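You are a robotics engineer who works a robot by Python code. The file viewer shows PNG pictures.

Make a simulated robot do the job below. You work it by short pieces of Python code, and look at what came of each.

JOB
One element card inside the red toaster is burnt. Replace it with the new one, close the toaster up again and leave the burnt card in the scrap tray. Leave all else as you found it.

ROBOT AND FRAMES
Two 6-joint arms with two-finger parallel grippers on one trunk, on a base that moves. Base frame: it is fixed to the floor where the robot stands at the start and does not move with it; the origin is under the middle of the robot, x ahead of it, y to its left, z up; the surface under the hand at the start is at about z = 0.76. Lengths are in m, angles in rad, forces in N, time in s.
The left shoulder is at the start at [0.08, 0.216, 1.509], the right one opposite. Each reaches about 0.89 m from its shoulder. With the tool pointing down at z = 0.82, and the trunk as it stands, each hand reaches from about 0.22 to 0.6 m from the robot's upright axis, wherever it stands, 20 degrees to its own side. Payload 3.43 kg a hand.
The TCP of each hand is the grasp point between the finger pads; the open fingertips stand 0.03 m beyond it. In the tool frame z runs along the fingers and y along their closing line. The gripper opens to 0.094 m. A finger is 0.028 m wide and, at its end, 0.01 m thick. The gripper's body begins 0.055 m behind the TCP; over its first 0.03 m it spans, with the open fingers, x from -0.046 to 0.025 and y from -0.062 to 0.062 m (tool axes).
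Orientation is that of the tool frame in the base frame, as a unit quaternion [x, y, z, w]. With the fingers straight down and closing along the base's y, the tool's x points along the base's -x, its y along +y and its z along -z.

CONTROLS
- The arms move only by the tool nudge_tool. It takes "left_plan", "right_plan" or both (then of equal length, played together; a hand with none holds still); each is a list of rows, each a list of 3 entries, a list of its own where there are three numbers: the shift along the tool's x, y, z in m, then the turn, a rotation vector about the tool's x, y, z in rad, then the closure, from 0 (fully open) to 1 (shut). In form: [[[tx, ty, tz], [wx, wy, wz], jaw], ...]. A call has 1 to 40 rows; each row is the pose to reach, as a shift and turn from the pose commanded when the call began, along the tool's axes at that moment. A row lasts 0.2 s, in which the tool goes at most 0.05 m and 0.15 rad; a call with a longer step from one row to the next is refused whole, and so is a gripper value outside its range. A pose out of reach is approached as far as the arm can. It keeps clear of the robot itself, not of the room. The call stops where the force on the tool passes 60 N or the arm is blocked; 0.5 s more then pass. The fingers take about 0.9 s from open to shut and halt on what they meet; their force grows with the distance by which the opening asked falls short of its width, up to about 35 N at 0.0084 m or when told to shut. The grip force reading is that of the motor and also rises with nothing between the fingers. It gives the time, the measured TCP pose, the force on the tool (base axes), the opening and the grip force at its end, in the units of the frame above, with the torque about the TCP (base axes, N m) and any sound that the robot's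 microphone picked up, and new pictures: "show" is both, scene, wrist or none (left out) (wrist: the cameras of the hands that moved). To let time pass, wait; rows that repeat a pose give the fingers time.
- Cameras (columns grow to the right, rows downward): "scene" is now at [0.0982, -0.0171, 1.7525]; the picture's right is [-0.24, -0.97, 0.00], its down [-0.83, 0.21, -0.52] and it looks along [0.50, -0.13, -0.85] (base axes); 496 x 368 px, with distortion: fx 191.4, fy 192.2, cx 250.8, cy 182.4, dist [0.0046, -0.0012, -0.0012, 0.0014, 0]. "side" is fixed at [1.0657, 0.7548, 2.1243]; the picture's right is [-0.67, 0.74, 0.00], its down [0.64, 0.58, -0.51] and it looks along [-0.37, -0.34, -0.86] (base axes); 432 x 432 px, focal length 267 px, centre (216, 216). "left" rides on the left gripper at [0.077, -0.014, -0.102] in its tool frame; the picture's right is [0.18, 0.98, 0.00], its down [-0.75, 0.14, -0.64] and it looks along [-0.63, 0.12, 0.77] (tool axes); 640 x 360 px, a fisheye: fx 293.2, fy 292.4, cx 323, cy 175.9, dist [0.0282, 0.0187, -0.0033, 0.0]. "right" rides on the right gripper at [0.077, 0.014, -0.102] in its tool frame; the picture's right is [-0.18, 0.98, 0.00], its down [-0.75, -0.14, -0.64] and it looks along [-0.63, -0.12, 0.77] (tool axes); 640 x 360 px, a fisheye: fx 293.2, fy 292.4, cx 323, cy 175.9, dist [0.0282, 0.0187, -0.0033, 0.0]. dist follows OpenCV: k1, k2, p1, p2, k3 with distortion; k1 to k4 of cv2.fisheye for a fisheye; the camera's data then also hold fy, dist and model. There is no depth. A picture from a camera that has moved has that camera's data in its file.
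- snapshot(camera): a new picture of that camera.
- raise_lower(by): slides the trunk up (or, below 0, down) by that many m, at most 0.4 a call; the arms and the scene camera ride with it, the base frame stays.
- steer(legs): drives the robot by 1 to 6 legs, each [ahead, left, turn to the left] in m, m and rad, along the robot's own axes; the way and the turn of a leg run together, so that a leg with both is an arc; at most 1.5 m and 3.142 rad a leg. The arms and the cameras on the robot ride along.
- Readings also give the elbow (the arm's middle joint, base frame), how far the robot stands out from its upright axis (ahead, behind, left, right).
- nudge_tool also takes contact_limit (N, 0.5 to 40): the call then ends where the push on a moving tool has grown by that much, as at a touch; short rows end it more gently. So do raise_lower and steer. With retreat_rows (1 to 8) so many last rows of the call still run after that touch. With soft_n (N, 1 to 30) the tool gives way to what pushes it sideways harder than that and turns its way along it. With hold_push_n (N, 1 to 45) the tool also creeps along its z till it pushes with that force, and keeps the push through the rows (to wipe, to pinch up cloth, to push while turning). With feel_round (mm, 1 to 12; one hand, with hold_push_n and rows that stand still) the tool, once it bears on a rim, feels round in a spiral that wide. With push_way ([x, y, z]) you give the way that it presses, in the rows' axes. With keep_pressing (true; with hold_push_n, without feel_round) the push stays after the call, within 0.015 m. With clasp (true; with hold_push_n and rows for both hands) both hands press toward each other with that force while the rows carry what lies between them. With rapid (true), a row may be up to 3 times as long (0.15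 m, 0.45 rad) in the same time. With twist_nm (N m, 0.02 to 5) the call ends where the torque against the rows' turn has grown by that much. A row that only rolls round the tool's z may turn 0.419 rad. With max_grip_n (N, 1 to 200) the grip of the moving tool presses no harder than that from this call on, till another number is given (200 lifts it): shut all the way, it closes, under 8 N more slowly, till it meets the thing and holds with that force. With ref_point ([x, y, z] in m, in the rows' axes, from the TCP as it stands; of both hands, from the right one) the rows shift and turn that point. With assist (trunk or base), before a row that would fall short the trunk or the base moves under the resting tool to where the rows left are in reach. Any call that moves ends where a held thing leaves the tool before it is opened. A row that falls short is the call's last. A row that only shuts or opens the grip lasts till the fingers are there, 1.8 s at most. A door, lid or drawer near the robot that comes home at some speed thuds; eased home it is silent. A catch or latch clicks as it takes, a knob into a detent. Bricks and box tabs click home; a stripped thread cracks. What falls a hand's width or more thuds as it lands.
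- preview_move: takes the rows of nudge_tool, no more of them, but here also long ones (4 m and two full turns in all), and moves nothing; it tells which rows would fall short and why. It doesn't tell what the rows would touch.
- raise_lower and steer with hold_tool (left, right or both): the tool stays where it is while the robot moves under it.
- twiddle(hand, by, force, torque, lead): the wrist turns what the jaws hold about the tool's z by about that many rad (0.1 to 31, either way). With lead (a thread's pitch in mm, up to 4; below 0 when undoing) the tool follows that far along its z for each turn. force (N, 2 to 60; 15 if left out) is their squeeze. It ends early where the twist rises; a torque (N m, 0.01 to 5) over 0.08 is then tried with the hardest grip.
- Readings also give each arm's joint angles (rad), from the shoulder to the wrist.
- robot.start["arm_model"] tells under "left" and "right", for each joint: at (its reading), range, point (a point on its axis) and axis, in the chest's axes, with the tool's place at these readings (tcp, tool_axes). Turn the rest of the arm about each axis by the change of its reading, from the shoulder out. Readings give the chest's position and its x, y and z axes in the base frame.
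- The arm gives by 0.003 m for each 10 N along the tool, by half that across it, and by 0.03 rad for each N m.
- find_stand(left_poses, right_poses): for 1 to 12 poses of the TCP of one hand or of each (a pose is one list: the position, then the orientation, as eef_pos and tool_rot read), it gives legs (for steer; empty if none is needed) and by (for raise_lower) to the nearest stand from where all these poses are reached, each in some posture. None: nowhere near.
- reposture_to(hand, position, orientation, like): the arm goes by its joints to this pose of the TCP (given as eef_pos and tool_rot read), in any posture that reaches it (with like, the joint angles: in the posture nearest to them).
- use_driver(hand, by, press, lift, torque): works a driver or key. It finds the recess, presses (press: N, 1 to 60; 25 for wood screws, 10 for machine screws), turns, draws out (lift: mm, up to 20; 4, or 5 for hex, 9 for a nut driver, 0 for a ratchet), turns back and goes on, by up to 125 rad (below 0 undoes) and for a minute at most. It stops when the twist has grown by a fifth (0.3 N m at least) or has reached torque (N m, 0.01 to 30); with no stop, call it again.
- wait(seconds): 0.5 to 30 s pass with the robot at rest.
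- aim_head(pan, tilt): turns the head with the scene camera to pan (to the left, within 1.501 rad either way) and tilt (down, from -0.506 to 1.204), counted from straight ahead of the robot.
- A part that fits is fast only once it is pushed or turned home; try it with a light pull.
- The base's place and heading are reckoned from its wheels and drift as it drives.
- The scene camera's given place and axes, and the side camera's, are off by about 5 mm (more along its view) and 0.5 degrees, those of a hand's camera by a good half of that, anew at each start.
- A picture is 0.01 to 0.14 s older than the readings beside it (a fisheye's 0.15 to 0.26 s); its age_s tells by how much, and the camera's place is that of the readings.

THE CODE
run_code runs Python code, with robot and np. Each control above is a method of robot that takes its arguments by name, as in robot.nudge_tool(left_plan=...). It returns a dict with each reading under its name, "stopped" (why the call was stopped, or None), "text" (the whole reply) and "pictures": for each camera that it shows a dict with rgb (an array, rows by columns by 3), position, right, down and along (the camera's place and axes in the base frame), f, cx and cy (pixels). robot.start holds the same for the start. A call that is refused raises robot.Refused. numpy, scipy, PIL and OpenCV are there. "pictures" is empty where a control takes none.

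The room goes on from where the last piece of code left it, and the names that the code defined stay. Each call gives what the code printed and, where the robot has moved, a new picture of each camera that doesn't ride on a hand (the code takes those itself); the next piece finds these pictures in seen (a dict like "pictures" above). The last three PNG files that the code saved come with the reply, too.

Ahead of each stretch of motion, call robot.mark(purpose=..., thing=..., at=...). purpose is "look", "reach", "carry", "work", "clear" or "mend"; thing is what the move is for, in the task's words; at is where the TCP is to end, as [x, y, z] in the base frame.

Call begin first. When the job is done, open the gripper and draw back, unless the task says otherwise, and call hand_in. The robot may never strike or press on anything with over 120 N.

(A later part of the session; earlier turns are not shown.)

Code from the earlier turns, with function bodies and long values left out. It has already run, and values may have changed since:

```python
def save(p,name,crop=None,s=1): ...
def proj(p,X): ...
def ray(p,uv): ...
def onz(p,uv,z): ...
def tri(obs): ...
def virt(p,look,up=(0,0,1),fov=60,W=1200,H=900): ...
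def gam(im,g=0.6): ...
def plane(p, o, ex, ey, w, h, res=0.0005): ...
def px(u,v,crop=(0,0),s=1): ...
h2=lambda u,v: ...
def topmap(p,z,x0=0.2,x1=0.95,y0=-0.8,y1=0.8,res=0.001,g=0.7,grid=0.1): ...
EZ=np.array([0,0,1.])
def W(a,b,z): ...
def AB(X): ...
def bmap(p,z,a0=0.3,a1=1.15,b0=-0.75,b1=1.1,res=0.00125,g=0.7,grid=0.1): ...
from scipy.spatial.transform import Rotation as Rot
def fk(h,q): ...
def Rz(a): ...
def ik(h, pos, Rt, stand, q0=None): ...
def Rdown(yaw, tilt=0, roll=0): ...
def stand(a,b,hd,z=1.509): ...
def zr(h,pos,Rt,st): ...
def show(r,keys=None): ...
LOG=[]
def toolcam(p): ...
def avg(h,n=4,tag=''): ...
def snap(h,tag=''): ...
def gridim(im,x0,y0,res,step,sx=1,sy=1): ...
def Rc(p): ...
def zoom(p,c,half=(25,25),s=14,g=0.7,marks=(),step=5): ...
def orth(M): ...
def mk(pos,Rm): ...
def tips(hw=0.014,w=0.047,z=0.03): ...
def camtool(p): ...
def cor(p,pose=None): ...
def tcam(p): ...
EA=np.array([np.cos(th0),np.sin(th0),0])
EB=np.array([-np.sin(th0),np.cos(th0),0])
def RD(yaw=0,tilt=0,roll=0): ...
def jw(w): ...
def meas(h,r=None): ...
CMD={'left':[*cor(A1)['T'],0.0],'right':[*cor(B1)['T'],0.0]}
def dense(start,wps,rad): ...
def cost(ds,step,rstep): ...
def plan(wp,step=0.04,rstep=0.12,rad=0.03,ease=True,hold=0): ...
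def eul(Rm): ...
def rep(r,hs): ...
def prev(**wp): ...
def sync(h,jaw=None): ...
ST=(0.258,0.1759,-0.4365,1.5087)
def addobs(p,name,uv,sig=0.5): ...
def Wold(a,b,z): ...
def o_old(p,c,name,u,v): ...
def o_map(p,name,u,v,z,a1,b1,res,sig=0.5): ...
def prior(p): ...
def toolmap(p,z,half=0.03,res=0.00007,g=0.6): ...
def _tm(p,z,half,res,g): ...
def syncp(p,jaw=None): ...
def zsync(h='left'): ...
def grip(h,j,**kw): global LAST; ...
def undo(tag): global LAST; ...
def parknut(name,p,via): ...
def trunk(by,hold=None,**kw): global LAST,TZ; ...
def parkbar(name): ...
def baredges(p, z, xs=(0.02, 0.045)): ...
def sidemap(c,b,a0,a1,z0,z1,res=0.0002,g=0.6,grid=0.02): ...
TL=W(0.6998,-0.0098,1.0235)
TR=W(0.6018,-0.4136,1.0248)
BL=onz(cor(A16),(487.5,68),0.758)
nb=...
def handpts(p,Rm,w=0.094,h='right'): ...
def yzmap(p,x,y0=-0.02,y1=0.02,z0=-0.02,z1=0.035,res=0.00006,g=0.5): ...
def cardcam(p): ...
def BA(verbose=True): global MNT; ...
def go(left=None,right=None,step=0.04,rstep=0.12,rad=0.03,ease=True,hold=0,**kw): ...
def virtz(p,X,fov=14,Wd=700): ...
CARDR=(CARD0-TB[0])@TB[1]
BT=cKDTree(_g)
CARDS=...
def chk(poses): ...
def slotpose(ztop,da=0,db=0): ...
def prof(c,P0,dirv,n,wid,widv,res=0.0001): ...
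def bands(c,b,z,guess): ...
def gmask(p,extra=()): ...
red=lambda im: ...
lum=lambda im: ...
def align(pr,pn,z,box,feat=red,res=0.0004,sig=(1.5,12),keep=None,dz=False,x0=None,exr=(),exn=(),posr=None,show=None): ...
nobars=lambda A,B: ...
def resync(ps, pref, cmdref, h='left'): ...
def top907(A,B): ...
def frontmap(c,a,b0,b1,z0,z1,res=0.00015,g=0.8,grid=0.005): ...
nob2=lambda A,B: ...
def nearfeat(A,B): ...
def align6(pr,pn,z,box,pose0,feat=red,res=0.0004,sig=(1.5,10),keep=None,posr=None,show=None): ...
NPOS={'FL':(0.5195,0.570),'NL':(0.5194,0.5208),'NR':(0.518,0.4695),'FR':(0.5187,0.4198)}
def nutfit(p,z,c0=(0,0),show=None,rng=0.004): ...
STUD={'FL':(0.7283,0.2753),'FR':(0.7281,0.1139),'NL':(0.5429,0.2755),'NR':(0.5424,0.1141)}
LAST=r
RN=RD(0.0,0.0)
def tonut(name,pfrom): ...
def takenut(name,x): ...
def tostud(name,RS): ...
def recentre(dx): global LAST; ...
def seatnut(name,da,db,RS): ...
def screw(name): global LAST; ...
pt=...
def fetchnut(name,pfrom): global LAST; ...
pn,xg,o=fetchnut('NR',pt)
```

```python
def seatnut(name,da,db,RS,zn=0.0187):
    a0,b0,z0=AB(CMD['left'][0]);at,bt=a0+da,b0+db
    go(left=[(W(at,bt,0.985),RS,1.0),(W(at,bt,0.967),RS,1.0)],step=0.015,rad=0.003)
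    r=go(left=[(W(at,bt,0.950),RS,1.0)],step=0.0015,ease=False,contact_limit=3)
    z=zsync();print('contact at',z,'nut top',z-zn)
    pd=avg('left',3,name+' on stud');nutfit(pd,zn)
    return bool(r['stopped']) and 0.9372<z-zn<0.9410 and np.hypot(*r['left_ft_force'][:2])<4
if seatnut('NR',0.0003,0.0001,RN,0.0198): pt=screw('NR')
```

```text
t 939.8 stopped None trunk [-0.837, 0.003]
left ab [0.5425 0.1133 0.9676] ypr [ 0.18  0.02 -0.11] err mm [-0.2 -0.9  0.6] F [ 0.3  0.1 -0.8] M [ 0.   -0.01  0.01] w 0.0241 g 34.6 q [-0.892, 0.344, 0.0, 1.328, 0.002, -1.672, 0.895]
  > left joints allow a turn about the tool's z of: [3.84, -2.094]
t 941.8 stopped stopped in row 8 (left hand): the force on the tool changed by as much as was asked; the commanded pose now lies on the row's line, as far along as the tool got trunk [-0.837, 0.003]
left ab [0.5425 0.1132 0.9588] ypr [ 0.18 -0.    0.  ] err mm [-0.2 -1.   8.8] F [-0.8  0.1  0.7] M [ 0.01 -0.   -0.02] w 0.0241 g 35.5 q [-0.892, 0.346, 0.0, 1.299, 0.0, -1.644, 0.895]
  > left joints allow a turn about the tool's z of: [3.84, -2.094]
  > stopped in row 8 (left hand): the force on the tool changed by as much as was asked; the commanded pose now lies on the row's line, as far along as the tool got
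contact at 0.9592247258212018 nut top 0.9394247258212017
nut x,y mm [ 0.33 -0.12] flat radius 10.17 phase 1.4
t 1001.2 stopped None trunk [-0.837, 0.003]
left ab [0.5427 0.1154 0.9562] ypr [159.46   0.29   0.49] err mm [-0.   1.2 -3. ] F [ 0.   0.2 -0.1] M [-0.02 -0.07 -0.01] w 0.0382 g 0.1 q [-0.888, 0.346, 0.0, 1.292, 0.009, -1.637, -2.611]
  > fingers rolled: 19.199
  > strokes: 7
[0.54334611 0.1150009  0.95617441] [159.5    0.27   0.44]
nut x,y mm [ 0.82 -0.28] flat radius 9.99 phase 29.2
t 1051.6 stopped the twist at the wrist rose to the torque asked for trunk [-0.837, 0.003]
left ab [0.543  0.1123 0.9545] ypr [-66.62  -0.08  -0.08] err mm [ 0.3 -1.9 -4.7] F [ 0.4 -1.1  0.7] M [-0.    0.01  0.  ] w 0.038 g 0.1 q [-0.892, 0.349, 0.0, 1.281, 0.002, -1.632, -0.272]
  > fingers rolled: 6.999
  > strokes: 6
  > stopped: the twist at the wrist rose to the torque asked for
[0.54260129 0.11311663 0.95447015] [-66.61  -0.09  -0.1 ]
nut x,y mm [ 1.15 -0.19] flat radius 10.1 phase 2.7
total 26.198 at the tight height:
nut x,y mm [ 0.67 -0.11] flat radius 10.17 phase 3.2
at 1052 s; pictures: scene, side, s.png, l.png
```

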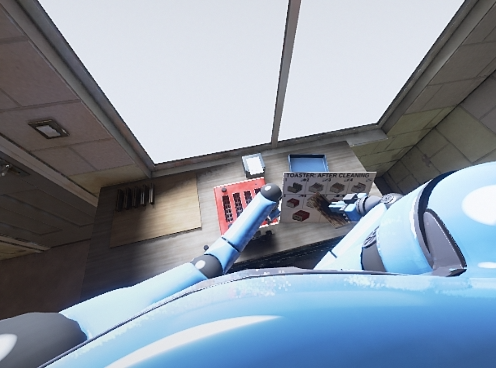

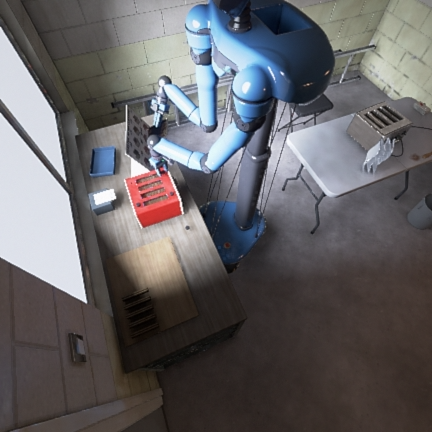

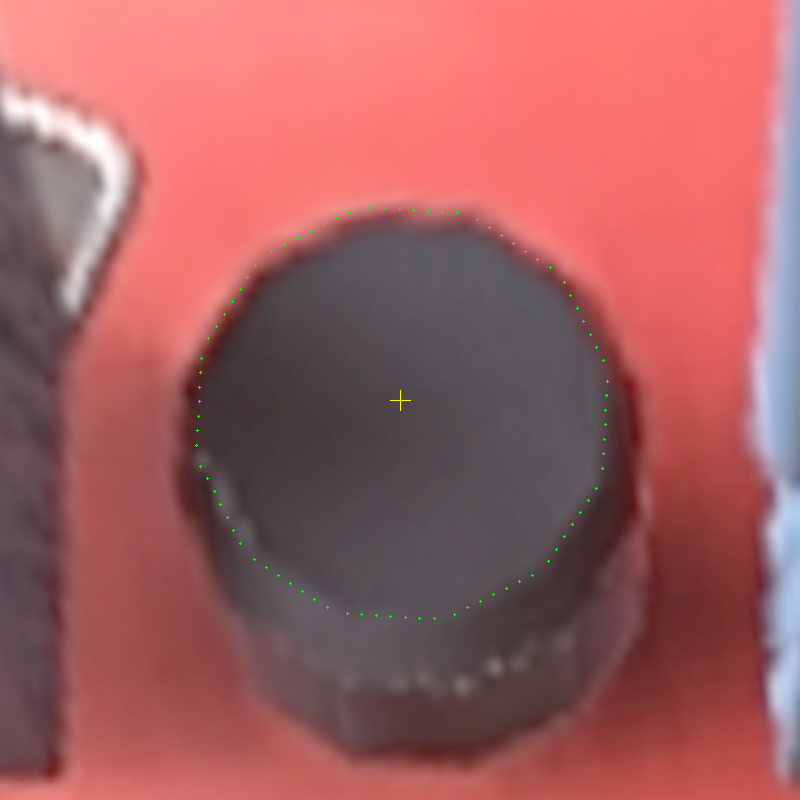

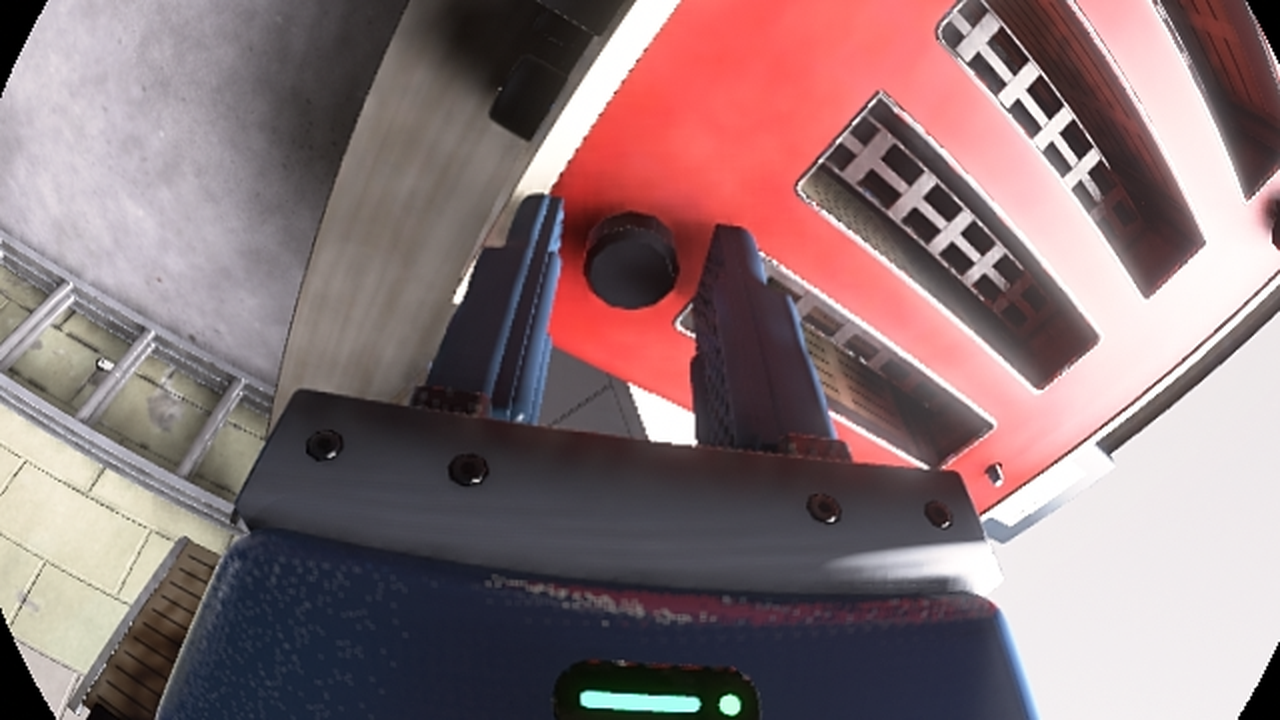

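```python
print(np.round(CARDR,4));print(np.shape(CARDS))
print(ST, TL,TR,BL,nb)
print(LAST['text'])
print(robot.start['arm_model']['right'])
```

```text
[[ 1.187e-01 -5.000e-04  9.090e-02]
 [ 7.980e-02  1.000e-04 -1.630e-02]
 [-4.490e-02 -3.000e-04  1.502e-01]
 [-8.370e-02  3.000e-04  4.310e-02]]
(108, 3)
(0.258, 0.1759, -0.4365, 1.5087) [ 0.63009253 -0.30463008  1.0235    ] [ 0.37062111 -0.62918057  1.0248    ] [ 0.51193814 -0.21070857  0.758     ] [-0.67804699  0.54406415  0.49421299]
time: 1051.6
left_eef_pos: [0.5396, -0.1277, 0.9545]
left_tool_rot: [0.717, 0.697, 0.0, -0.001]
left_ft_force: [-0.1, -1.2, 0.7]
left_mean force: [-0.3, 0.27, 0.4]
left_moment: [0.0, 0.01, 0.0]
left_gripper_width: 0.038
left_grasp_force: 0.1
left_joint angles: [-0.892, 0.349, 0.0, 1.281, 0.002, -1.632, -0.272]
left_elbow: [0.4632, 0.1826, 1.1779]
right_eef_pos: [0.367, -0.3252, 1.0747]
right_tool_rot: [-0.04, 0.963, 0.012, 0.265]
right_ft_force: [0.1, -0.2, 0.5]
right_mean force: [-0.05, -0.15, -0.35]
right_moment: [-0.01, -0.01, 0.03]
right_gripper_width: 0.0066
right_grasp_force: 35.9
right_joint angles: [1.068, -0.154, 0.0, 2.183, 0.59, -1.97, -1.335]
right_elbow: [0.2401, -0.0355, 1.1403]
trunk travel left (down, up): [-0.837, 0.003]
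robot x, y, heading: [0.2637, 0.1764, -0.44]
stands out: [0.434, 0.399, 0.364, 0.525]
chest position: [0.2619, 0.1756, 1.5063]
chest axes: [[0.9064, -0.4224, -0.0002], [0.4224, 0.9064, 0.0001], [0.0001, -0.0002, 1.0]]
head pan, tilt: [-0.246, 1.025]
fingers rolled: 6.999
strokes: 6
stopped: the twist at the wrist rose to the torque asked for
{'at': [0.14626, 0.12776, 0.0, 1.87029, 0.0, -1.99788, -0.14643], 'range': [[-1.8675, 1.8675], [-1.15192, 2.16421], [0.0, 0.0], [0.03491, 2.56563], [-2.86234, 2.86234], [-2.00713, 2.00713], [-3.00197, 3.00197]], 'point': [[0.0797, -0.2156, 0.1021], [0.0797, -0.2156, 0.0002], [0.0934, -0.2176, -0.1076], [0.1617, -0.2277, -0.3545], [0.2684, -0.2434, -0.3461], [0.4628, -0.272, -0.2566], [0.4628, -0.2721, -0.3266]], 'axis': [[0.0002, 0.0, -1.0], [-0.1458, -0.9893, 0.0], [0.0, 0.0, 0.0], [-0.1458, -0.9893, 0.0], [0.9003, -0.1327, 0.4145], [-0.1458, -0.9893, 0.0001], [0.0003, -0.0001, -1.0]], 'slides': [False, False, False, False, False, False, False], 'tcp': [0.4629, -0.2721, -0.4616], 'tool_axes': [[-1.0, 0.0, -0.0003], [0.0, 1.0, -0.0001], [0.0003, -0.0001, -1.0]]}
at 1052 s; pictures: none, as the robot has not moved
```

```python
TC=np.array([0.8675,-0.263]);yn=np.radians(-14.3)
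def trayframe(TC,yn):
    global En,Em,O
    En=np.cos(yn)*EA+np.sin(yn)*EB;Em=-np.sin(yn)*EA+np.cos(yn)*EB;O=W(*TC,0)
trayframe(TC,yn)
def TW(n,m,z): return O+n*En+m*Em+z*EZ
def RT(phi,tau=20): return Rot.from_rotvec(-np.radians(phi)*Em).as_matrix()@RD(np.degrees(yn)+90,tau)
ELOW=np.array([0.0369,0,0.1205]);HC=0.114;ZF=0.762
def cardpose(phi,n=0.06,m=0.0,z=ZF):
    R_=RT(phi);return TW(n,m,z)-R_@ELOW,R_
def arcpose(th,phi,tau,w,n=0.06,m=0.0,ov=0.016):
    R_=RT(phi,tau);t=np.radians(th)
    C=TW(n-HC*np.sin(t)-0.004*np.cos(t),m,ZF+HC*np.cos(t)-0.004*np.sin(t)+0.004*np.sin(t))
    return C-R_@np.array([0,w/2,0.033-ov]),R_
print(np.round(RT(20)[:,2]@En,3),np.round(RT(20)[:,1]@En,3))
def stand(a,b,dh=0,z=1.5065):
    p=W(a,b,0);return (p[0],p[1],ST[2]+np.radians(dh),z)
print(AB(np.array([ST[0],ST[1],0])),AB(np.array([*LAST['chest position'][:2],0])))
def armclear(p,R_,st,w=0.02,q0=None,card=False):
    q,e,pts=ik('right',p,R_,st,q0)
    s=np.linspace(-0.45,1,30)[:,None];F=pts[4]+s*(pts[5]-pts[4]);Wr=pts[5]+np.linspace(0,0.6,8)[:,None]*(p-pts[5]);U=pts[1]+np.linspace(0,1,12)[:,None]*(pts[3]-pts[1])
    H=handpts(p,R_,w)
    if card: H=np.vstack([H,p+CARDS@R_.T])
    return q,e,BT.query(np.vstack([F,U]))[0].min(),BT.query(Wr)[0].min(),BT.query(H)[0].min()
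Q0=np.array([0.1,0.9,0,0.6,0.3,-1.3,-1.2])
for (a_,b_) in ((0.16,-0.10),(0.185,-0.10),(0.185,-0.05),(0.185,-0.15)):
  for dz in (0,-0.04,-0.08,-0.12):
    st=stand(a_,b_,0,1.5065+dz);out=[]
    for P in (cardpose(26),cardpose(18),arcpose(45,18,15,0.04),arcpose(60,15,10,0.05),arcpose(68,15,10,0.05)):
        q,e,f,wc,h=armclear(*P,st,q0=Q0);out.append('%5.3f q4 %4.2f f %5.3f'%(e,q[3],f))
    print(a_,b_,dz,' | '.join(out))
```

```text
0.321 -0.94
[0.15948886 0.26845505 0.        ] [0.16315024 0.26983137 0.        ]
0.16 -0.1 0 0.018 q4 0.22 f 0.101 | 0.036 q4 0.22 f 0.130 | 0.024 q4 0.22 f 0.108 | 0.036 q4 0.22 f 0.095 | 0.041 q4 0.22 f 0.082
0.16 -0.1 -0.04 0.000 q4 0.51 f 0.078 | 0.014 q4 0.22 f 0.124 | 0.001 q4 0.22 f 0.103 | 0.012 q4 0.22 f 0.090 | 0.016 q4 0.22 f 0.077
0.16 -0.1 -0.08 0.000 q4 0.83 f 0.049 | 0.000 q4 0.51 f 0.093 | 0.000 q4 0.74 f 0.060 | 0.000 q4 0.58 f 0.059 | 0.000 q4 0.52 f 0.051
0.16 -0.1 -0.12 0.000 q4 1.02 f 0.028 | 0.000 q4 0.79 f 0.057 | 0.000 q4 0.94 f 0.036 | 0.000 q4 0.85 f 0.030 | 0.000 q4 0.82 f 0.021
0.185 -0.1 0 0.000 q4 0.30 f 0.099 | 0.018 q4 0.22 f 0.133 | 0.006 q4 0.22 f 0.111 | 0.019 q4 0.22 f 0.098 | 0.023 q4 0.22 f 0.085
0.185 -0.1 -0.04 0.000 q4 0.78 f 0.062 | 0.000 q4 0.47 f 0.107 | 0.000 q4 0.69 f 0.074 | 0.000 q4 0.49 f 0.075 | 0.000 q4 0.37 f 0.071
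0.185 -0.1 -0.08 0.000 q4 1.00 f 0.039 | 0.000 q4 0.80 f 0.070 | 0.000 q4 0.93 f 0.048 | 0.000 q4 0.82 f 0.043 | 0.000 q4 0.79 f 0.034
0.185 -0.1 -0.12 0.000 q4 1.16 f 0.019 | 0.000 q4 0.98 f 0.042 | 0.000 q4 1.10 f 0.026 | 0.000 q4 1.02 f 0.019 | 0.000 q4 1.00 f 0.010
0.185 -0.05 0 0.001 q4 0.22 f 0.102 | 0.020 q4 0.22 f 0.132 | 0.007 q4 0.22 f 0.110 | 0.018 q4 0.22 f 0.097 | 0.023 q4 0.22 f 0.084
0.185 -0.05 -0.04 0.000 q4 0.76 f 0.063 | 0.000 q4 0.39 f 0.112 | 0.000 q4 0.68 f 0.074 | 0.000 q4 0.51 f 0.073 | 0.000 q4 0.40 f 0.068
0.185 -0.05 -0.08 0.000 q4 0.98 f 0.040 | 0.000 q4 0.77 f 0.072 | 0.000 q4 0.93 f 0.048 | 0.000 q4 0.83 f 0.042 | 0.000 q4 0.79 f 0.033
0.185 -0.05 -0.12 0.000 q4 1.15 f 0.020 | 0.000 q4 0.96 f 0.043 | 0.000 q4 1.10 f 0.026 | 0.000 q4 1.03 f 0.019 | 0.000 q4 1.00 f 0.011
0.185 -0.15 0 0.001 q4 0.22 f 0.105 | 0.019 q4 0.22 f 0.135 | 0.009 q4 0.22 f 0.112 | 0.022 q4 0.22 f 0.099 | 0.027 q4 0.22 f 0.086
0.185 -0.15 -0.04 0.000 q4 0.76 f 0.064 | 0.000 q4 0.45 f 0.111 | 0.000 q4 0.65 f 0.077 | 0.000 q4 0.38 f 0.084 | 0.002 q4 0.22 f 0.082
0.185 -0.15 -0.08 0.000 q4 0.99 f 0.041 | 0.000 q4 0.79 f 0.071 | 0.000 q4 0.91 f 0.050 | 0.000 q4 0.78 f 0.047 | 0.000 q4 0.74 f 0.038
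0.185 -0.15 -0.12 0.000 q4 1.15 f 0.019 | 0.000 q4 0.98 f 0.042 | 0.000 q4 1.08 f 0.027 | 0.000 q4 0.99 f 0.022 | 0.000 q4 0.96 f 0.013
at 1052 s; pictures: none, as the robot has not moved
```

```python
from scipy.optimize import brentq
def phifor(fun,st,q4=0.42):
    def g(phi):
        q,e,_=ik('right',*fun(phi),st,Q0);return (q[3]-q4) if e<1e-4 else (0.22-q4-e*10)
    try: return brentq(g,-15,40,xtol=0.1)
    except Exception: return None
for (a_,b_) in ((0.163,-0.10),(0.163,-0.16),(0.18,-0.10)):
  for dz in (-0.03,-0.06,-0.085,-0.11):
    st=stand(a_,b_,0,1.5065+dz);out=[]
    for fun in (lambda f:cardpose(f),lambda f:arcpose(45,f,20,0.04),lambda f:arcpose(60,f,20,0.05),lambda f:arcpose(68,f,20,0.05)):
        ph_=phifor(fun,st)
        if ph_ is None: out.append('-');continue
        q,e,f,wc,h=armclear(*fun(ph_),st,q0=Q0);out.append('phi %4.1f f %5.3f w %5.3f'%(ph_,f,wc))
    print(a_,b_,dz,' | '.join(out))
print(BT.data.shape,np.round(AB(BT.data[np.argmax(BT.data[:,2])]),3))
sd=avg('side',6,'plan');sc=avg('scene',6,'plan')
save(np.hstack([zoom(sd,(140,140),(60,55),8,0.7,step=10),zoom(sc,(325,190),(60,55),8,0.7,step=10)]),'s.png')
```

```text
0.163 -0.1 -0.03 phi 26.0 f 0.085 w 0.144 | phi 22.4 f 0.080 w 0.139 | phi 25.0 f 0.053 w 0.116 | phi 28.4 f 0.032 w 0.100
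0.163 -0.1 -0.06 phi 19.4 f 0.101 w 0.180 | phi 14.2 f 0.089 w 0.169 | phi 15.7 f 0.067 w 0.149 | phi 17.5 f 0.051 w 0.137
0.163 -0.1 -0.085 phi 15.5 f 0.105 w 0.202 | phi  9.0 f 0.091 w 0.188 | phi 10.0 f 0.070 w 0.170 | phi 11.2 f 0.057 w 0.159
0.163 -0.1 -0.11 phi 12.3 f 0.106 w 0.220 | phi  4.6 f 0.089 w 0.203 | phi  5.2 f 0.070 w 0.187 | phi  6.1 f 0.057 w 0.178
0.163 -0.16 -0.03 phi 27.2 f 0.082 w 0.138 | phi 23.8 f 0.078 w 0.134 | phi 27.0 f 0.050 w 0.109 | phi 31.2 f 0.026 w 0.092
0.163 -0.16 -0.06 phi 20.0 f 0.101 w 0.177 | phi 15.0 f 0.090 w 0.166 | phi 16.7 f 0.067 w 0.145 | phi 18.7 f 0.050 w 0.132
0.163 -0.16 -0.085 phi 15.8 f 0.106 w 0.200 | phi  9.5 f 0.091 w 0.186 | phi 10.7 f 0.071 w 0.167 | phi 12.0 f 0.057 w 0.156
0.163 -0.16 -0.11 phi 12.5 f 0.106 w 0.218 | phi  5.0 f 0.090 w 0.202 | phi  5.7 f 0.070 w 0.185 | phi  6.7 f 0.058 w 0.175
0.18 -0.1 -0.03 phi 20.8 f 0.105 w 0.173 | phi 16.1 f 0.093 w 0.161 | phi 18.4 f 0.069 w 0.139 | phi 20.9 f 0.051 w 0.125
0.18 -0.1 -0.06 phi 15.2 f 0.114 w 0.203 | phi  9.0 f 0.098 w 0.188 | phi 10.4 f 0.076 w 0.168 | phi 12.0 f 0.062 w 0.156
0.18 -0.1 -0.085 phi 11.7 f 0.115 w 0.223 | phi  4.1 f 0.097 w 0.205 | phi  5.2 f 0.077 w 0.187 | phi  6.3 f 0.064 w 0.177
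0.18 -0.1 -0.11 phi  8.7 f 0.113 w 0.239 | phi -0.0 f 0.093 w 0.219 | phi  0.6 f 0.074 w 0.204 | phi  1.5 f 0.063 w 0.195
(4800, 3) [ 0.602 -0.414  1.025]
at 1052 s; pictures: s.png
```

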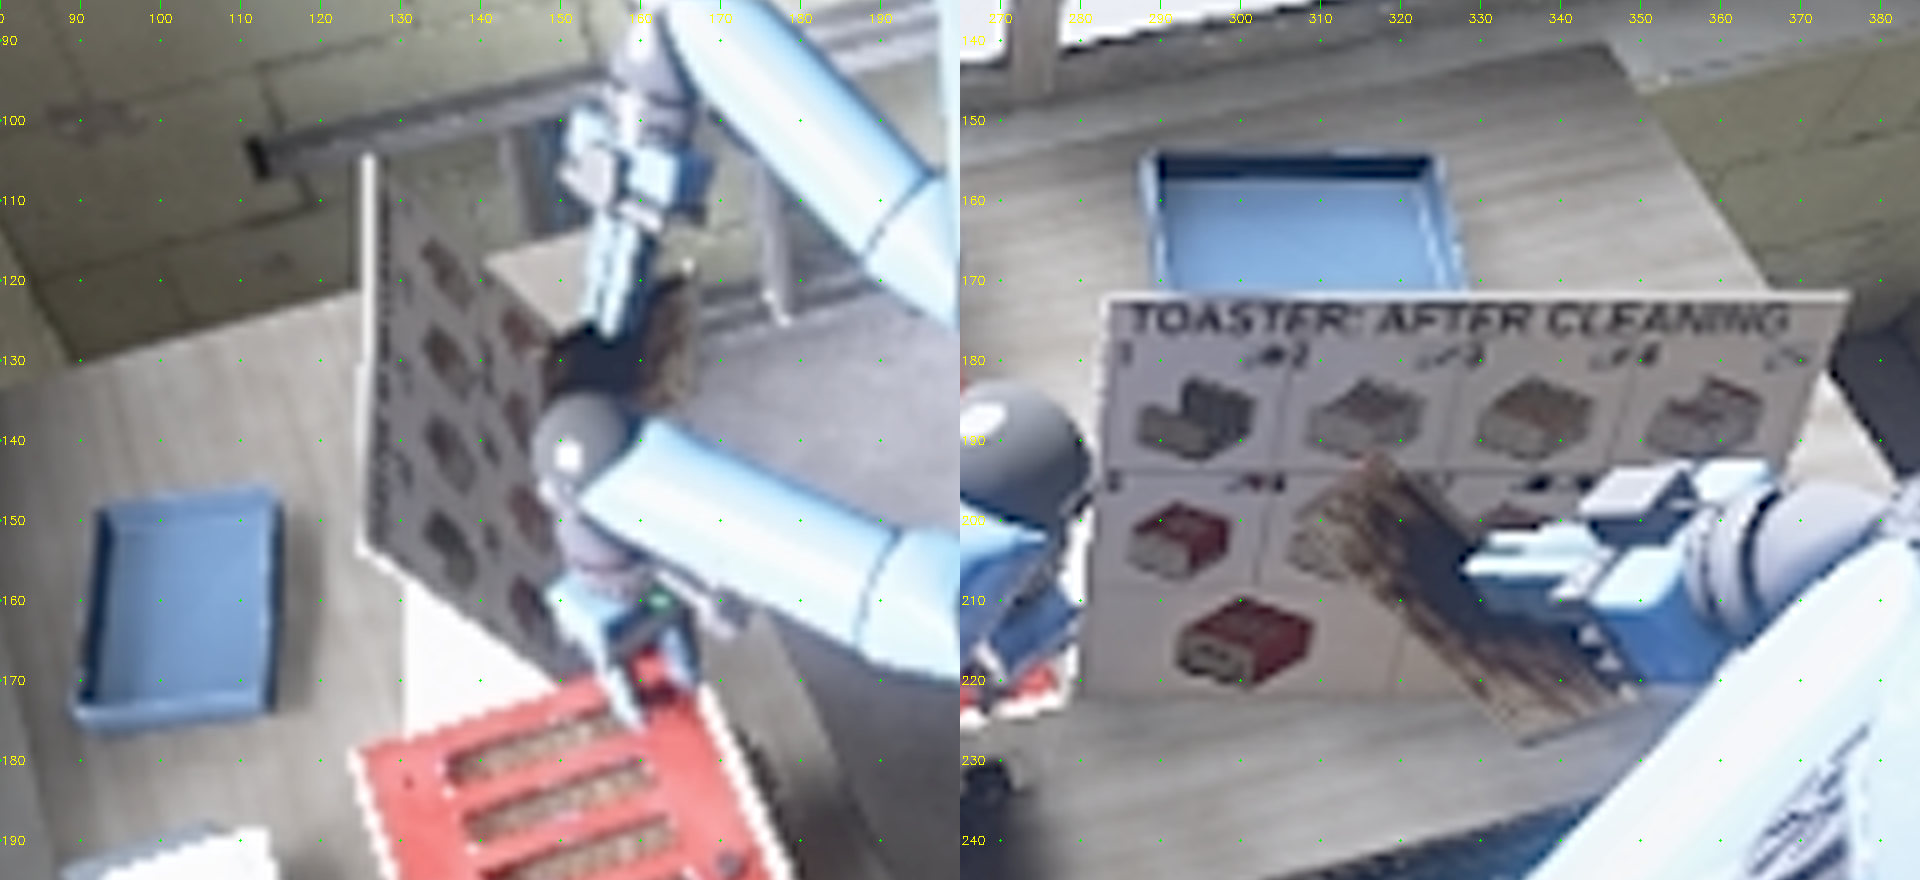

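```python
def showpath(start,w,st,card=True,step=0.04,rstep=0.12,rad=0.04,q0=None):
    ds=dense(start,w,rad);c=cost(ds,step,rstep);idx=np.searchsorted(c,np.linspace(0,c[-1],int(c[-1])+2)[1:]-1e-9);q=Q0 if q0 is None else q0
    for i in idx:
        p_,R_,j=ds[min(i,len(ds)-1)];q,e,f,wc,h=armclear(p_,R_,st,(1-j)*0.094,q,card)
        P=np.vstack([handpts(p_,R_,(1-j)*0.094)]+([p_+CARDS@R_.T] if card else []))
        print('n %6.3f m %6.3f z %5.3f'%((p_-O)@En,(p_-O)@Em,p_[2]),'e %5.3f'%e,np.round(q[[0,1,3,4,5,6]],2),'fore %5.3f wrist %5.3f hand %5.3f'%(f,wc,h),'amax %5.3f zmin %5.3f'%((P@EA).max(),P[:,2].min()))
    return q
st2=stand(0.163,-0.10,0,1.5065-0.085)
Pc,Rc_=cardpose(15.5,z=ZF+0.02);print((Pc-O)@En,(Pc-O)@Em,Pc[2])
S0=[TW(-0.33,-0.05,1.19),RT(62),1.0]
w=[(TW(-0.16,-0.03,1.19),RT(58),1.0),(TW(-0.01,-0.015,1.09),RT(40),1.0),(TW(0.035,-0.005,0.97),RT(23),1.0),(Pc,Rc_,1.0)]
q=showpath(S0,w,st2,q0=np.array([0.3,0.2,0,2.0,0.5,-1.0,-1.4]))
```

```text
0.026367113942316445 -0.00653876956374304 0.9032762691874348
n -0.291 m -0.045 z 1.190 e 0.054 [-0.38 -0.29  2.57 -0.26 -1.16 -1.18] fore 0.302 wrist 0.224 hand 0.113 amax 0.704 zmin 1.129
n -0.253 m -0.041 z 1.190 e 0.028 [-0.26 -0.16  2.57 -0.11 -1.31 -1.3 ] fore 0.292 wrist 0.216 hand 0.128 amax 0.742 zmin 1.128
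n -0.214 m -0.036 z 1.190 e 0.000 [-0.19 -0.07  2.56 -0.03 -1.42 -1.35] fore 0.280 wrist 0.213 hand 0.144 amax 0.779 zmin 1.126
n -0.176 m -0.032 z 1.188 e 0.000 [-0.14  0.03  2.45  0.01 -1.43 -1.37] fore 0.251 wrist 0.205 hand 0.135 amax 0.816 zmin 1.122
n -0.140 m -0.028 z 1.176 e 0.000 [-0.1   0.12  2.32  0.06 -1.43 -1.38] fore 0.223 wrist 0.196 hand 0.125 amax 0.849 zmin 1.105
n -0.108 m -0.025 z 1.155 e 0.000 [-0.07  0.19  2.18  0.09 -1.43 -1.39] fore 0.197 wrist 0.186 hand 0.117 amax 0.876 zmin 1.077
n -0.075 m -0.022 z 1.134 e 0.000 [-0.05  0.26  2.03  0.13 -1.41 -1.39] fore 0.173 wrist 0.184 hand 0.118 amax 0.903 zmin 1.049
n -0.043 m -0.018 z 1.112 e 0.000 [-0.02  0.34  1.87  0.16 -1.39 -1.4 ] fore 0.152 wrist 0.191 hand 0.128 amax 0.929 zmin 1.022
n -0.015 m -0.015 z 1.086 e 0.000 [-0.01  0.41  1.7   0.18 -1.36 -1.41] fore 0.135 wrist 0.199 hand 0.137 amax 0.951 zmin 0.990
n  0.004 m -0.012 z 1.053 e 0.000 [ 0.    0.47  1.52  0.21 -1.33 -1.41] fore 0.121 wrist 0.202 hand 0.141 amax 0.961 zmin 0.949
n  0.017 m -0.009 z 1.017 e 0.000 [ 0.01  0.53  1.33  0.23 -1.29 -1.42] fore 0.110 wrist 0.204 hand 0.146 amax 0.966 zmin 0.907
n  0.029 m -0.006 z 0.980 e 0.000 [ 0.02  0.61  1.11  0.26 -1.24 -1.44] fore 0.104 wrist 0.210 hand 0.157 amax 0.968 zmin 0.865
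n  0.031 m -0.006 z 0.942 e 0.000 [ 0.02  0.68  0.88  0.29 -1.16 -1.47] fore 0.100 wrist 0.210 hand 0.164 amax 0.961 zmin 0.823
n  0.026 m -0.007 z 0.903 e 0.000 [ 0.03  0.76  0.62  0.32 -1.06 -1.51] fore 0.101 wrist 0.207 hand 0.170 amax 0.947 zmin 0.782
at 1052 s; pictures: none, as the robot has not moved
```

```python
READY=(W(0.60,-0.17,1.275),RT(55),1.0)
wr=[(W(0.49,-0.16,1.16),Rot.from_rotvec(0.5*Rot.from_matrix(RT(55)@CMD['right'][1].T).as_rotvec()).as_matrix()@CMD['right'][1],1.0),READY]
stn=stand(0.163,0.2698)
q=showpath(CMD['right'],wr,stn,q0=np.array(LAST['right_joint angles']))
prev(right=wr)
for db in (0,-0.1,-0.2,-0.3,-0.35):
    print(db,np.round(armclear(READY[0]+db*EB-0.085*EZ,READY[1],stand(0.163,0.2698+db,0,1.5065-0.085),0.01,q,True)[1:],3))
P=np.vstack([handpts(READY[0],READY[1],0.01),READY[0]+CARDS@READY[1].T]);print('b range',(P@EB).min(),(P@EB).max(),'a',(P@EA).max(),'z',P[:,2].min())
```

```text
n -0.411 m  0.018 z 1.092 e 0.000 [ 1.08 -0.15  2.23  0.62 -1.96 -1.42] fore 0.365 wrist 0.261 hand 0.070 amax 0.578 zmin 0.953
n -0.406 m  0.015 z 1.109 e 0.000 [ 1.09 -0.15  2.27  0.65 -1.95 -1.49] fore 0.377 wrist 0.269 hand 0.073 amax 0.585 zmin 0.971
n -0.401 m  0.012 z 1.126 e 0.000 [ 1.1  -0.14  2.3   0.68 -1.94 -1.57] fore 0.389 wrist 0.277 hand 0.076 amax 0.592 zmin 0.991
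n -0.395 m  0.010 z 1.142 e 0.000 [ 1.11 -0.13  2.33  0.72 -1.93 -1.65] fore 0.398 wrist 0.284 hand 0.078 amax 0.600 zmin 1.012
n -0.387 m  0.009 z 1.158 e 0.000 [ 1.12 -0.11  2.35  0.76 -1.91 -1.72] fore 0.404 wrist 0.289 hand 0.079 amax 0.610 zmin 1.034
n -0.369 m  0.010 z 1.183 e 0.000 [ 1.09 -0.07  2.37  0.79 -1.89 -1.75] fore 0.404 wrist 0.294 hand 0.086 amax 0.630 zmin 1.067
n -0.348 m  0.014 z 1.206 e 0.000 [ 1.05 -0.02  2.38  0.82 -1.87 -1.78] fore 0.399 wrist 0.298 hand 0.096 amax 0.654 zmin 1.099
n -0.326 m  0.017 z 1.229 e 0.000 [ 1.01  0.04  2.37  0.84 -1.84 -1.82] fore 0.391 wrist 0.303 hand 0.111 amax 0.677 zmin 1.133
n -0.304 m  0.021 z 1.252 e 0.000 [ 0.97  0.1   2.36  0.86 -1.8  -1.87] fore 0.381 wrist 0.310 hand 0.144 amax 0.700 zmin 1.168
n -0.282 m  0.024 z 1.275 e 0.000 [ 0.93  0.16  2.34  0.87 -1.77 -1.92] fore 0.370 wrist 0.320 hand 0.184 amax 0.723 zmin 1.203
12 rows every row is in reach
0 [0.    0.327 0.243 0.103]
-0.1 [0.    0.307 0.232 0.115]
-0.2 [0.    0.286 0.223 0.129]
-0.3 [0.    0.267 0.231 0.142]
-0.35 [0.    0.261 0.25  0.15 ]
b range -0.2880253763888566 -0.08182596638761502 a 0.7231398029643178 z 1.2030417671477143
at 1052 s; pictures: scene, side
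```

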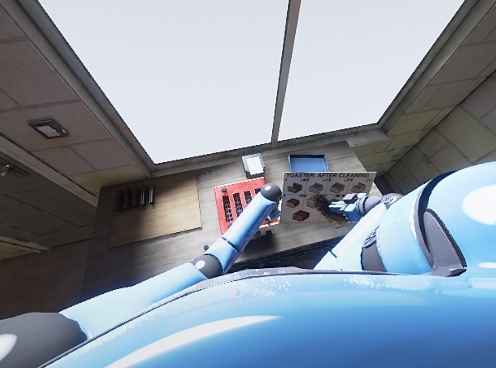

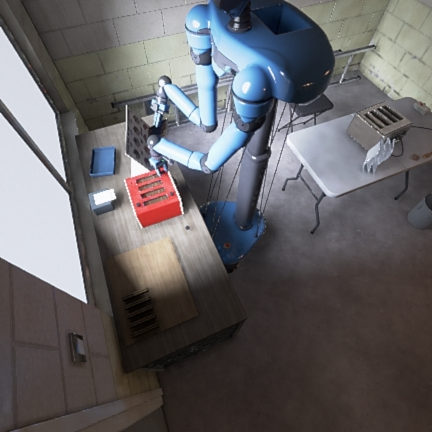

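```python
pn,xg,o=fetchnut('FR',pt);save(o,'r.png');ZN=0.5*(prior(pn)[0][2]+prior(LOG[-2])[0][2])-0.774;print('ZN',ZN)
a0,b0,z0=AB(CMD['left'][0]);s=STUD['FR']
wl=[(W(a0,b0,0.93),RN,1.0),(W(0.57,0.37,1.015),RN,1.0),(W(s[0]-0.015,s[1]+0.03,1.08),RN,1.0),(W(*s,1.084),RN,1.0)]
prev(left=wl,right=wr)
if abs(xg[0]-0.2)<0.8 and CMD['left'][2]==1.0:
    robot.mark(purpose='carry',thing='thumb nut onto the far right stud',at=W(*s,0.958).tolist())
    go(left=wl,right=wr,step=0.04,rad=0.035)
    pr=avg('right',4,'ready');save(pr,'r.png',s=2)
    pl=avg('left',4,'FR high');save(pl,'l.png',s=2)
```

```text
t 1055.7 stopped None trunk [-0.837, 0.003]
left ab [0.5191 0.4211 0.793 ] ypr [-0.18 -0.11 -0.02] err mm [-0.1  0.8  0.1] F [ 0.5  0.5 -0.4] M [ 0.02 -0.02  0.  ] w 0.0364 g 0.1 q [-0.227, -0.106, 0.0, 1.326, 0.003, -1.222, 0.222]
  > left joints allow a turn about the tool's z of: [3.142, -2.793]
0.018911997128881253
nut x,y mm [-0.49 -0.57] flat radius 10.22 phase 17.1
t 1056.9 stopped None trunk [-0.837, 0.003]
left ab [0.5201 0.4197 0.7931] ypr [-0.18 -0.11 -0.02] err mm [ 0.4 -0.2  0.2] F [ 0.4 -0.1  1. ] M [-0.01  0.02  0.02] w 0.0237 g 34.5 q [-0.227, -0.103, 0.0, 1.325, 0.003, -1.222, 0.222]
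  > left joints allow a turn about the tool's z of: [3.142, -2.793]
nut x,y mm [ 0.88 -0.27] flat radius 10.19 phase 17.7
ZN 0.01889575016312861
16 rows every row is in reach
t 1060.7 stopped None trunk [-0.837, 0.003]
left ab [0.7275 0.1139 1.084 ] ypr [-0.18 -0.11 -0.02] err mm [-0.6  0.   0. ] F [0.4 0.6 0.5] M [-0.01  0.04  0.02] w 0.0237 g 34.8 q [-0.653, 0.819, 0.0, 0.881, 0.003, -1.7, 0.648]
right ab [ 0.5998 -0.1714  1.2742] ypr [ 92.07  11.29 -56.37] err mm [-0.2 -1.4 -0.8] F [ 0.2  0.2 -1. ] M [ 0.01  0.   -0.03] w 0.0066 g 35.3 q [0.932, 0.159, 0.0, 2.335, 0.867, -1.775, -1.916]
  > left joints allow a turn about the tool's z of: [3.665, -2.269]
  > right joints allow a turn about the tool's z of: [4.887, -1.047]
at 1061 s; pictures: scene, side, r.png, l.png
```

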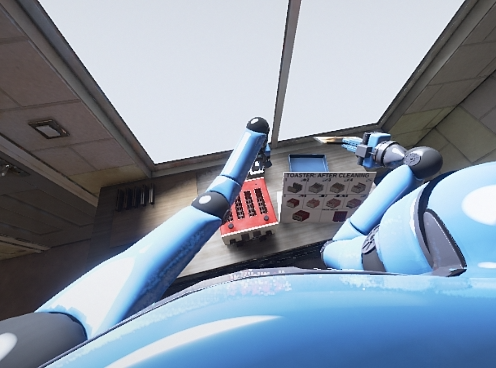

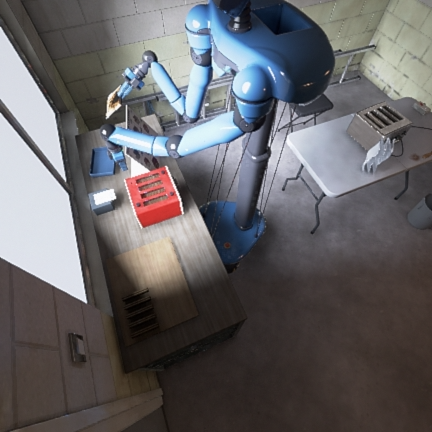

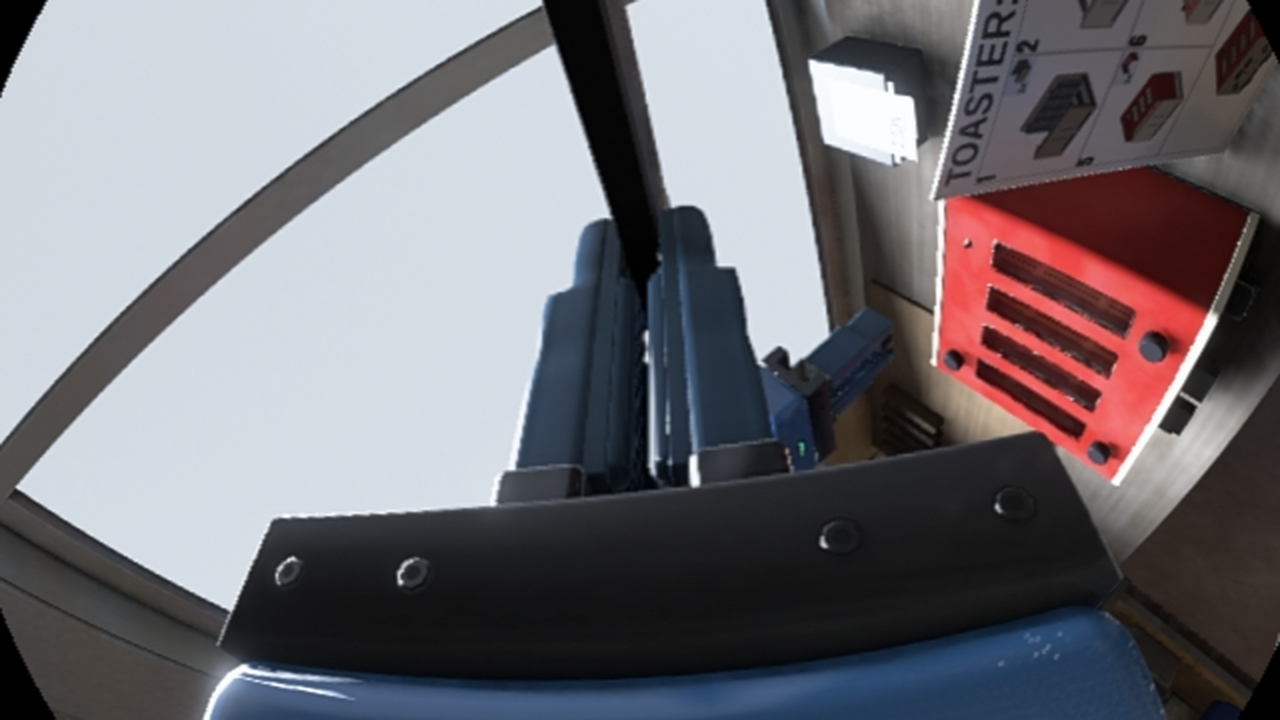

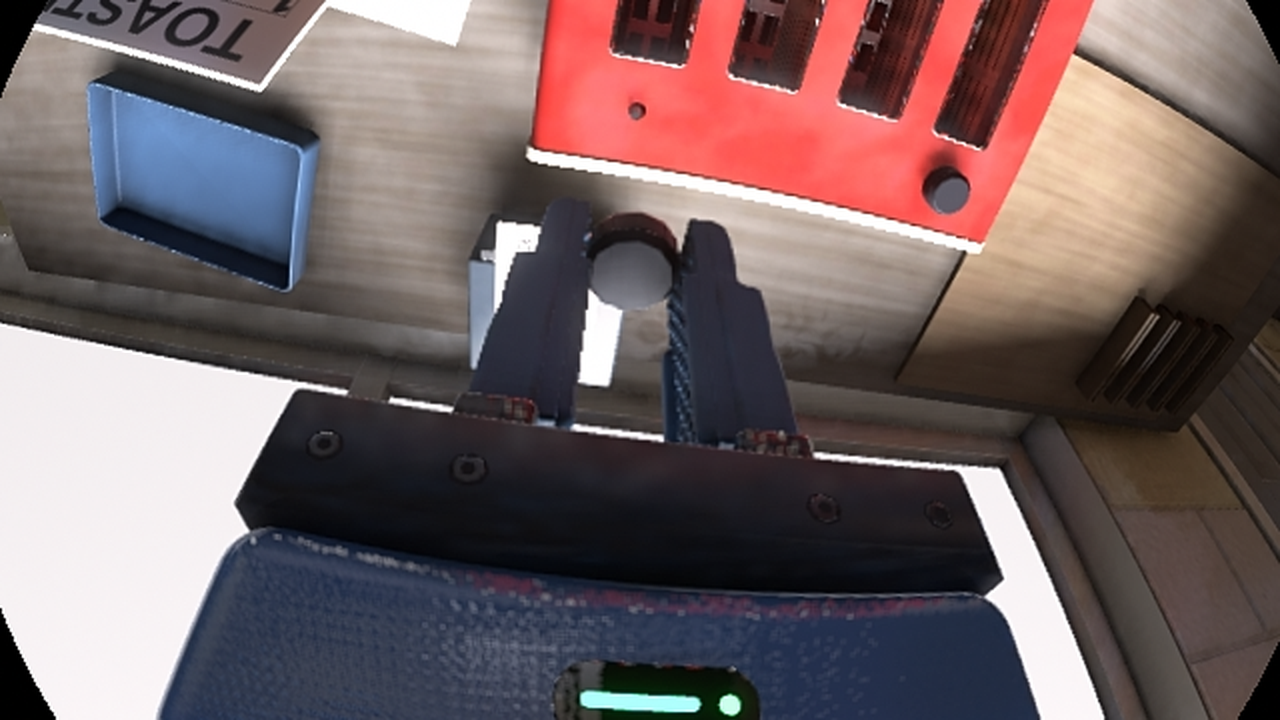

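```python
trunk(-0.085)
ph=avg('left',6,'FR over stud');t,Rt=prior(ph);print(AB(t),eul(Rt))
xg,o=nutfit(ph,ZN);z=0.5*(t[2]+0.999)
c0=Rt.T@(W(*STUD['FL'],0.935)-t);x_,o_=nutfit(ph,c0[2],c0[:2]);print('FL nut seen at',np.round(AB(t+Rt@np.array([x_[0]*1e-3,x_[1]*1e-3,c0[2]])),4))
save(ph,'l.png',s=2);save(np.hstack([toolmap(ph,z-0.927,0.015,0.00004),toolmap(ph,z-0.9185,0.015,0.00004)]),'s.png')
```

```text
t 1062.2 stopped None trunk [-0.752, 0.088]
left ab [0.728  0.1141 0.9999] ypr [-0.18 -0.11 -0.02] err mm [-0.1  0.2  0.9] F [ 0.   0.  -0.4] M [ 0.01  0.03 -0.01] w 0.0237 g 34.5 q [-0.653, 0.822, 0.0, 0.878, 0.003, -1.7, 0.649]
right ab [ 0.6009 -0.1708  1.1884] ypr [ 91.99  11.34 -56.39] err mm [ 0.9 -0.8 -1.6] F [-0.4  0.1 -0.3] M [-0.    0.03 -0.01] w 0.0066 g 34.6 q [0.932, 0.161, 0.0, 2.335, 0.867, -1.775, -1.915]
[0.72758966 0.11434792 1.00021743] [-0.16 -0.1  -0.11]
nut x,y mm [ 0.74 -0.23] flat radius 10.15 phase 16.3
nut x,y mm [  0.75 160.82] flat radius 9.94 phase 17.6
FL nut seen at [0.7272 0.275  0.935 ]
at 1062 s; pictures: scene, side, l.png, s.png
```

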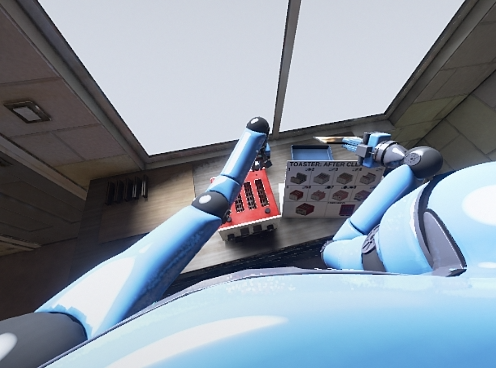

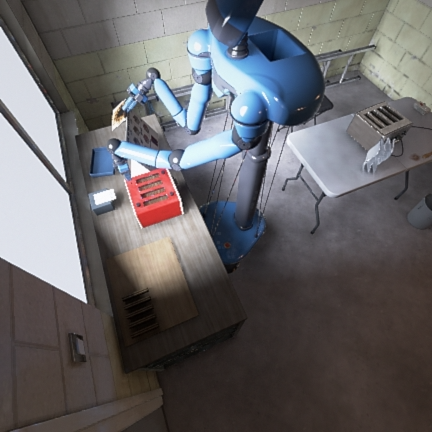

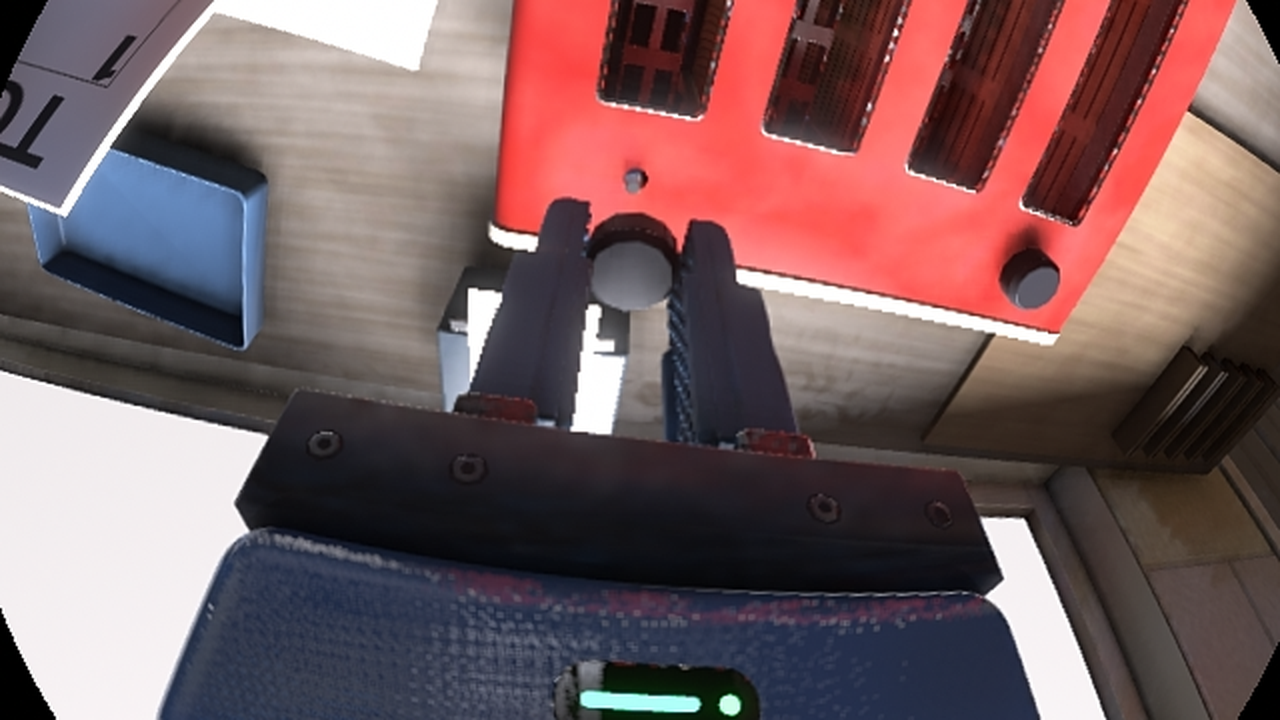

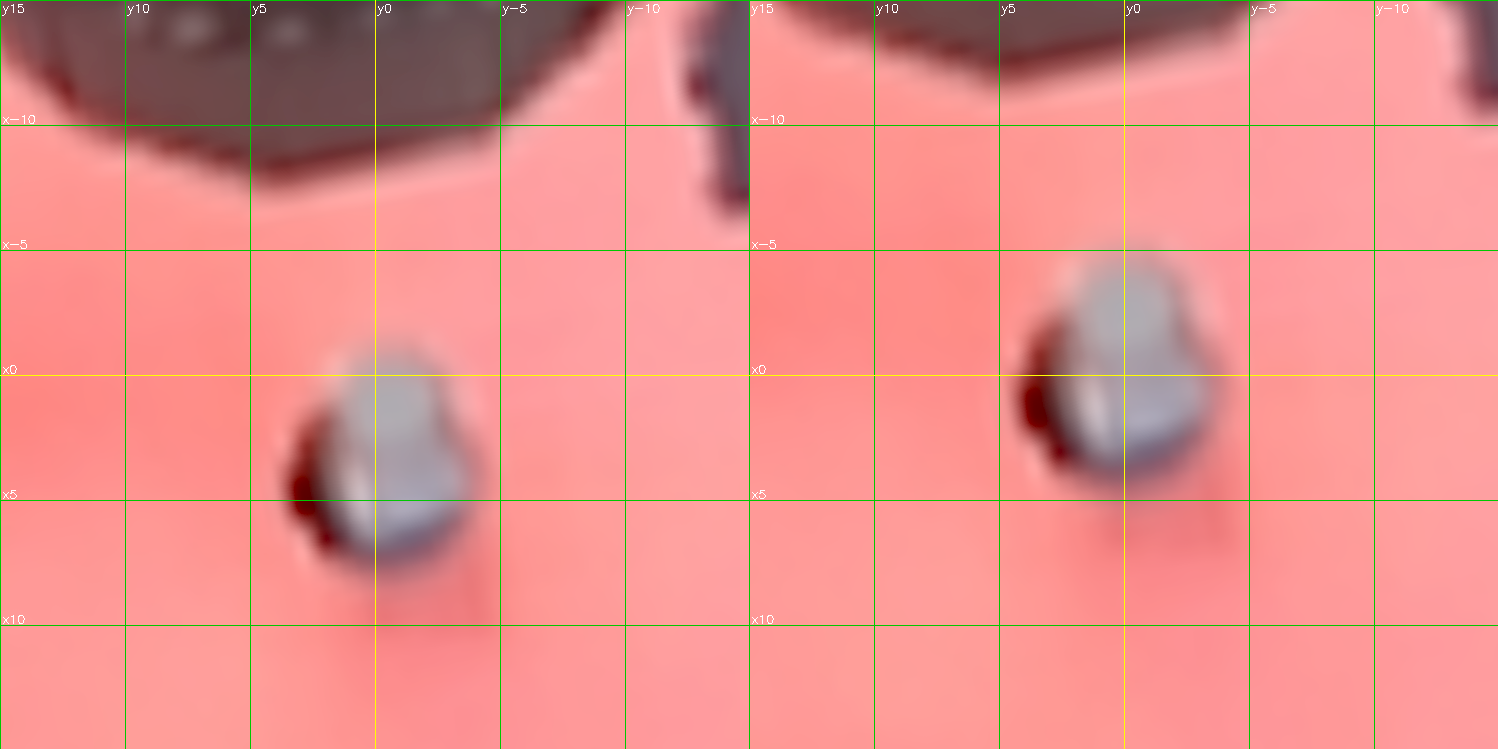

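```python
if seatnut('FR',0.0,-0.0003,RN,ZN): pt=screw('FR')
pr=avg('right',6,'FR tight');save(pr,'r.png',s=2)
```

```text
t 1063.4 stopped None trunk [-0.752, 0.088]
left ab [0.7275 0.1132 0.9673] ypr [-0.18 -0.11 -0.02] err mm [-0.6 -0.4  0.3] F [ 0.3 -0.1 -0.7] M [-0.   -0.04  0.01] w 0.0237 g 35.2 q [-0.653, 0.827, 0.0, 0.764, 0.003, -1.592, 0.649]
  > left joints allow a turn about the tool's z of: [3.665, -2.269]
t 1065.5 stopped stopped in row 8 (left hand): the force on the tool changed by as much as was asked; the commanded pose now lies on the row's line, as far along as the tool got trunk [-0.753, 0.087]
left ab [0.7281 0.113  0.9619] ypr [-0.18 -0.11 -0.02] err mm [-0.  -0.6 11.9] F [ 0.8 -0.5 -0.8] M [-0.   -0.02  0.02] w 0.0237 g 34.7 q [-0.653, 0.836, 0.0, 0.728, 0.003, -1.562, 0.649]
  > left joints allow a turn about the tool's z of: [3.665, -2.269]
  > stopped in row 8 (left hand): the force on the tool changed by as much as was asked; the commanded pose now lies on the row's line, as far along as the tool got
contact at 0.9614126131712625 nut top 0.9425168630081339
nut x,y mm [ 0.55 -0.16] flat radius 10.24 phase 14.3
at 1066 s; pictures: scene, side, r.png
```

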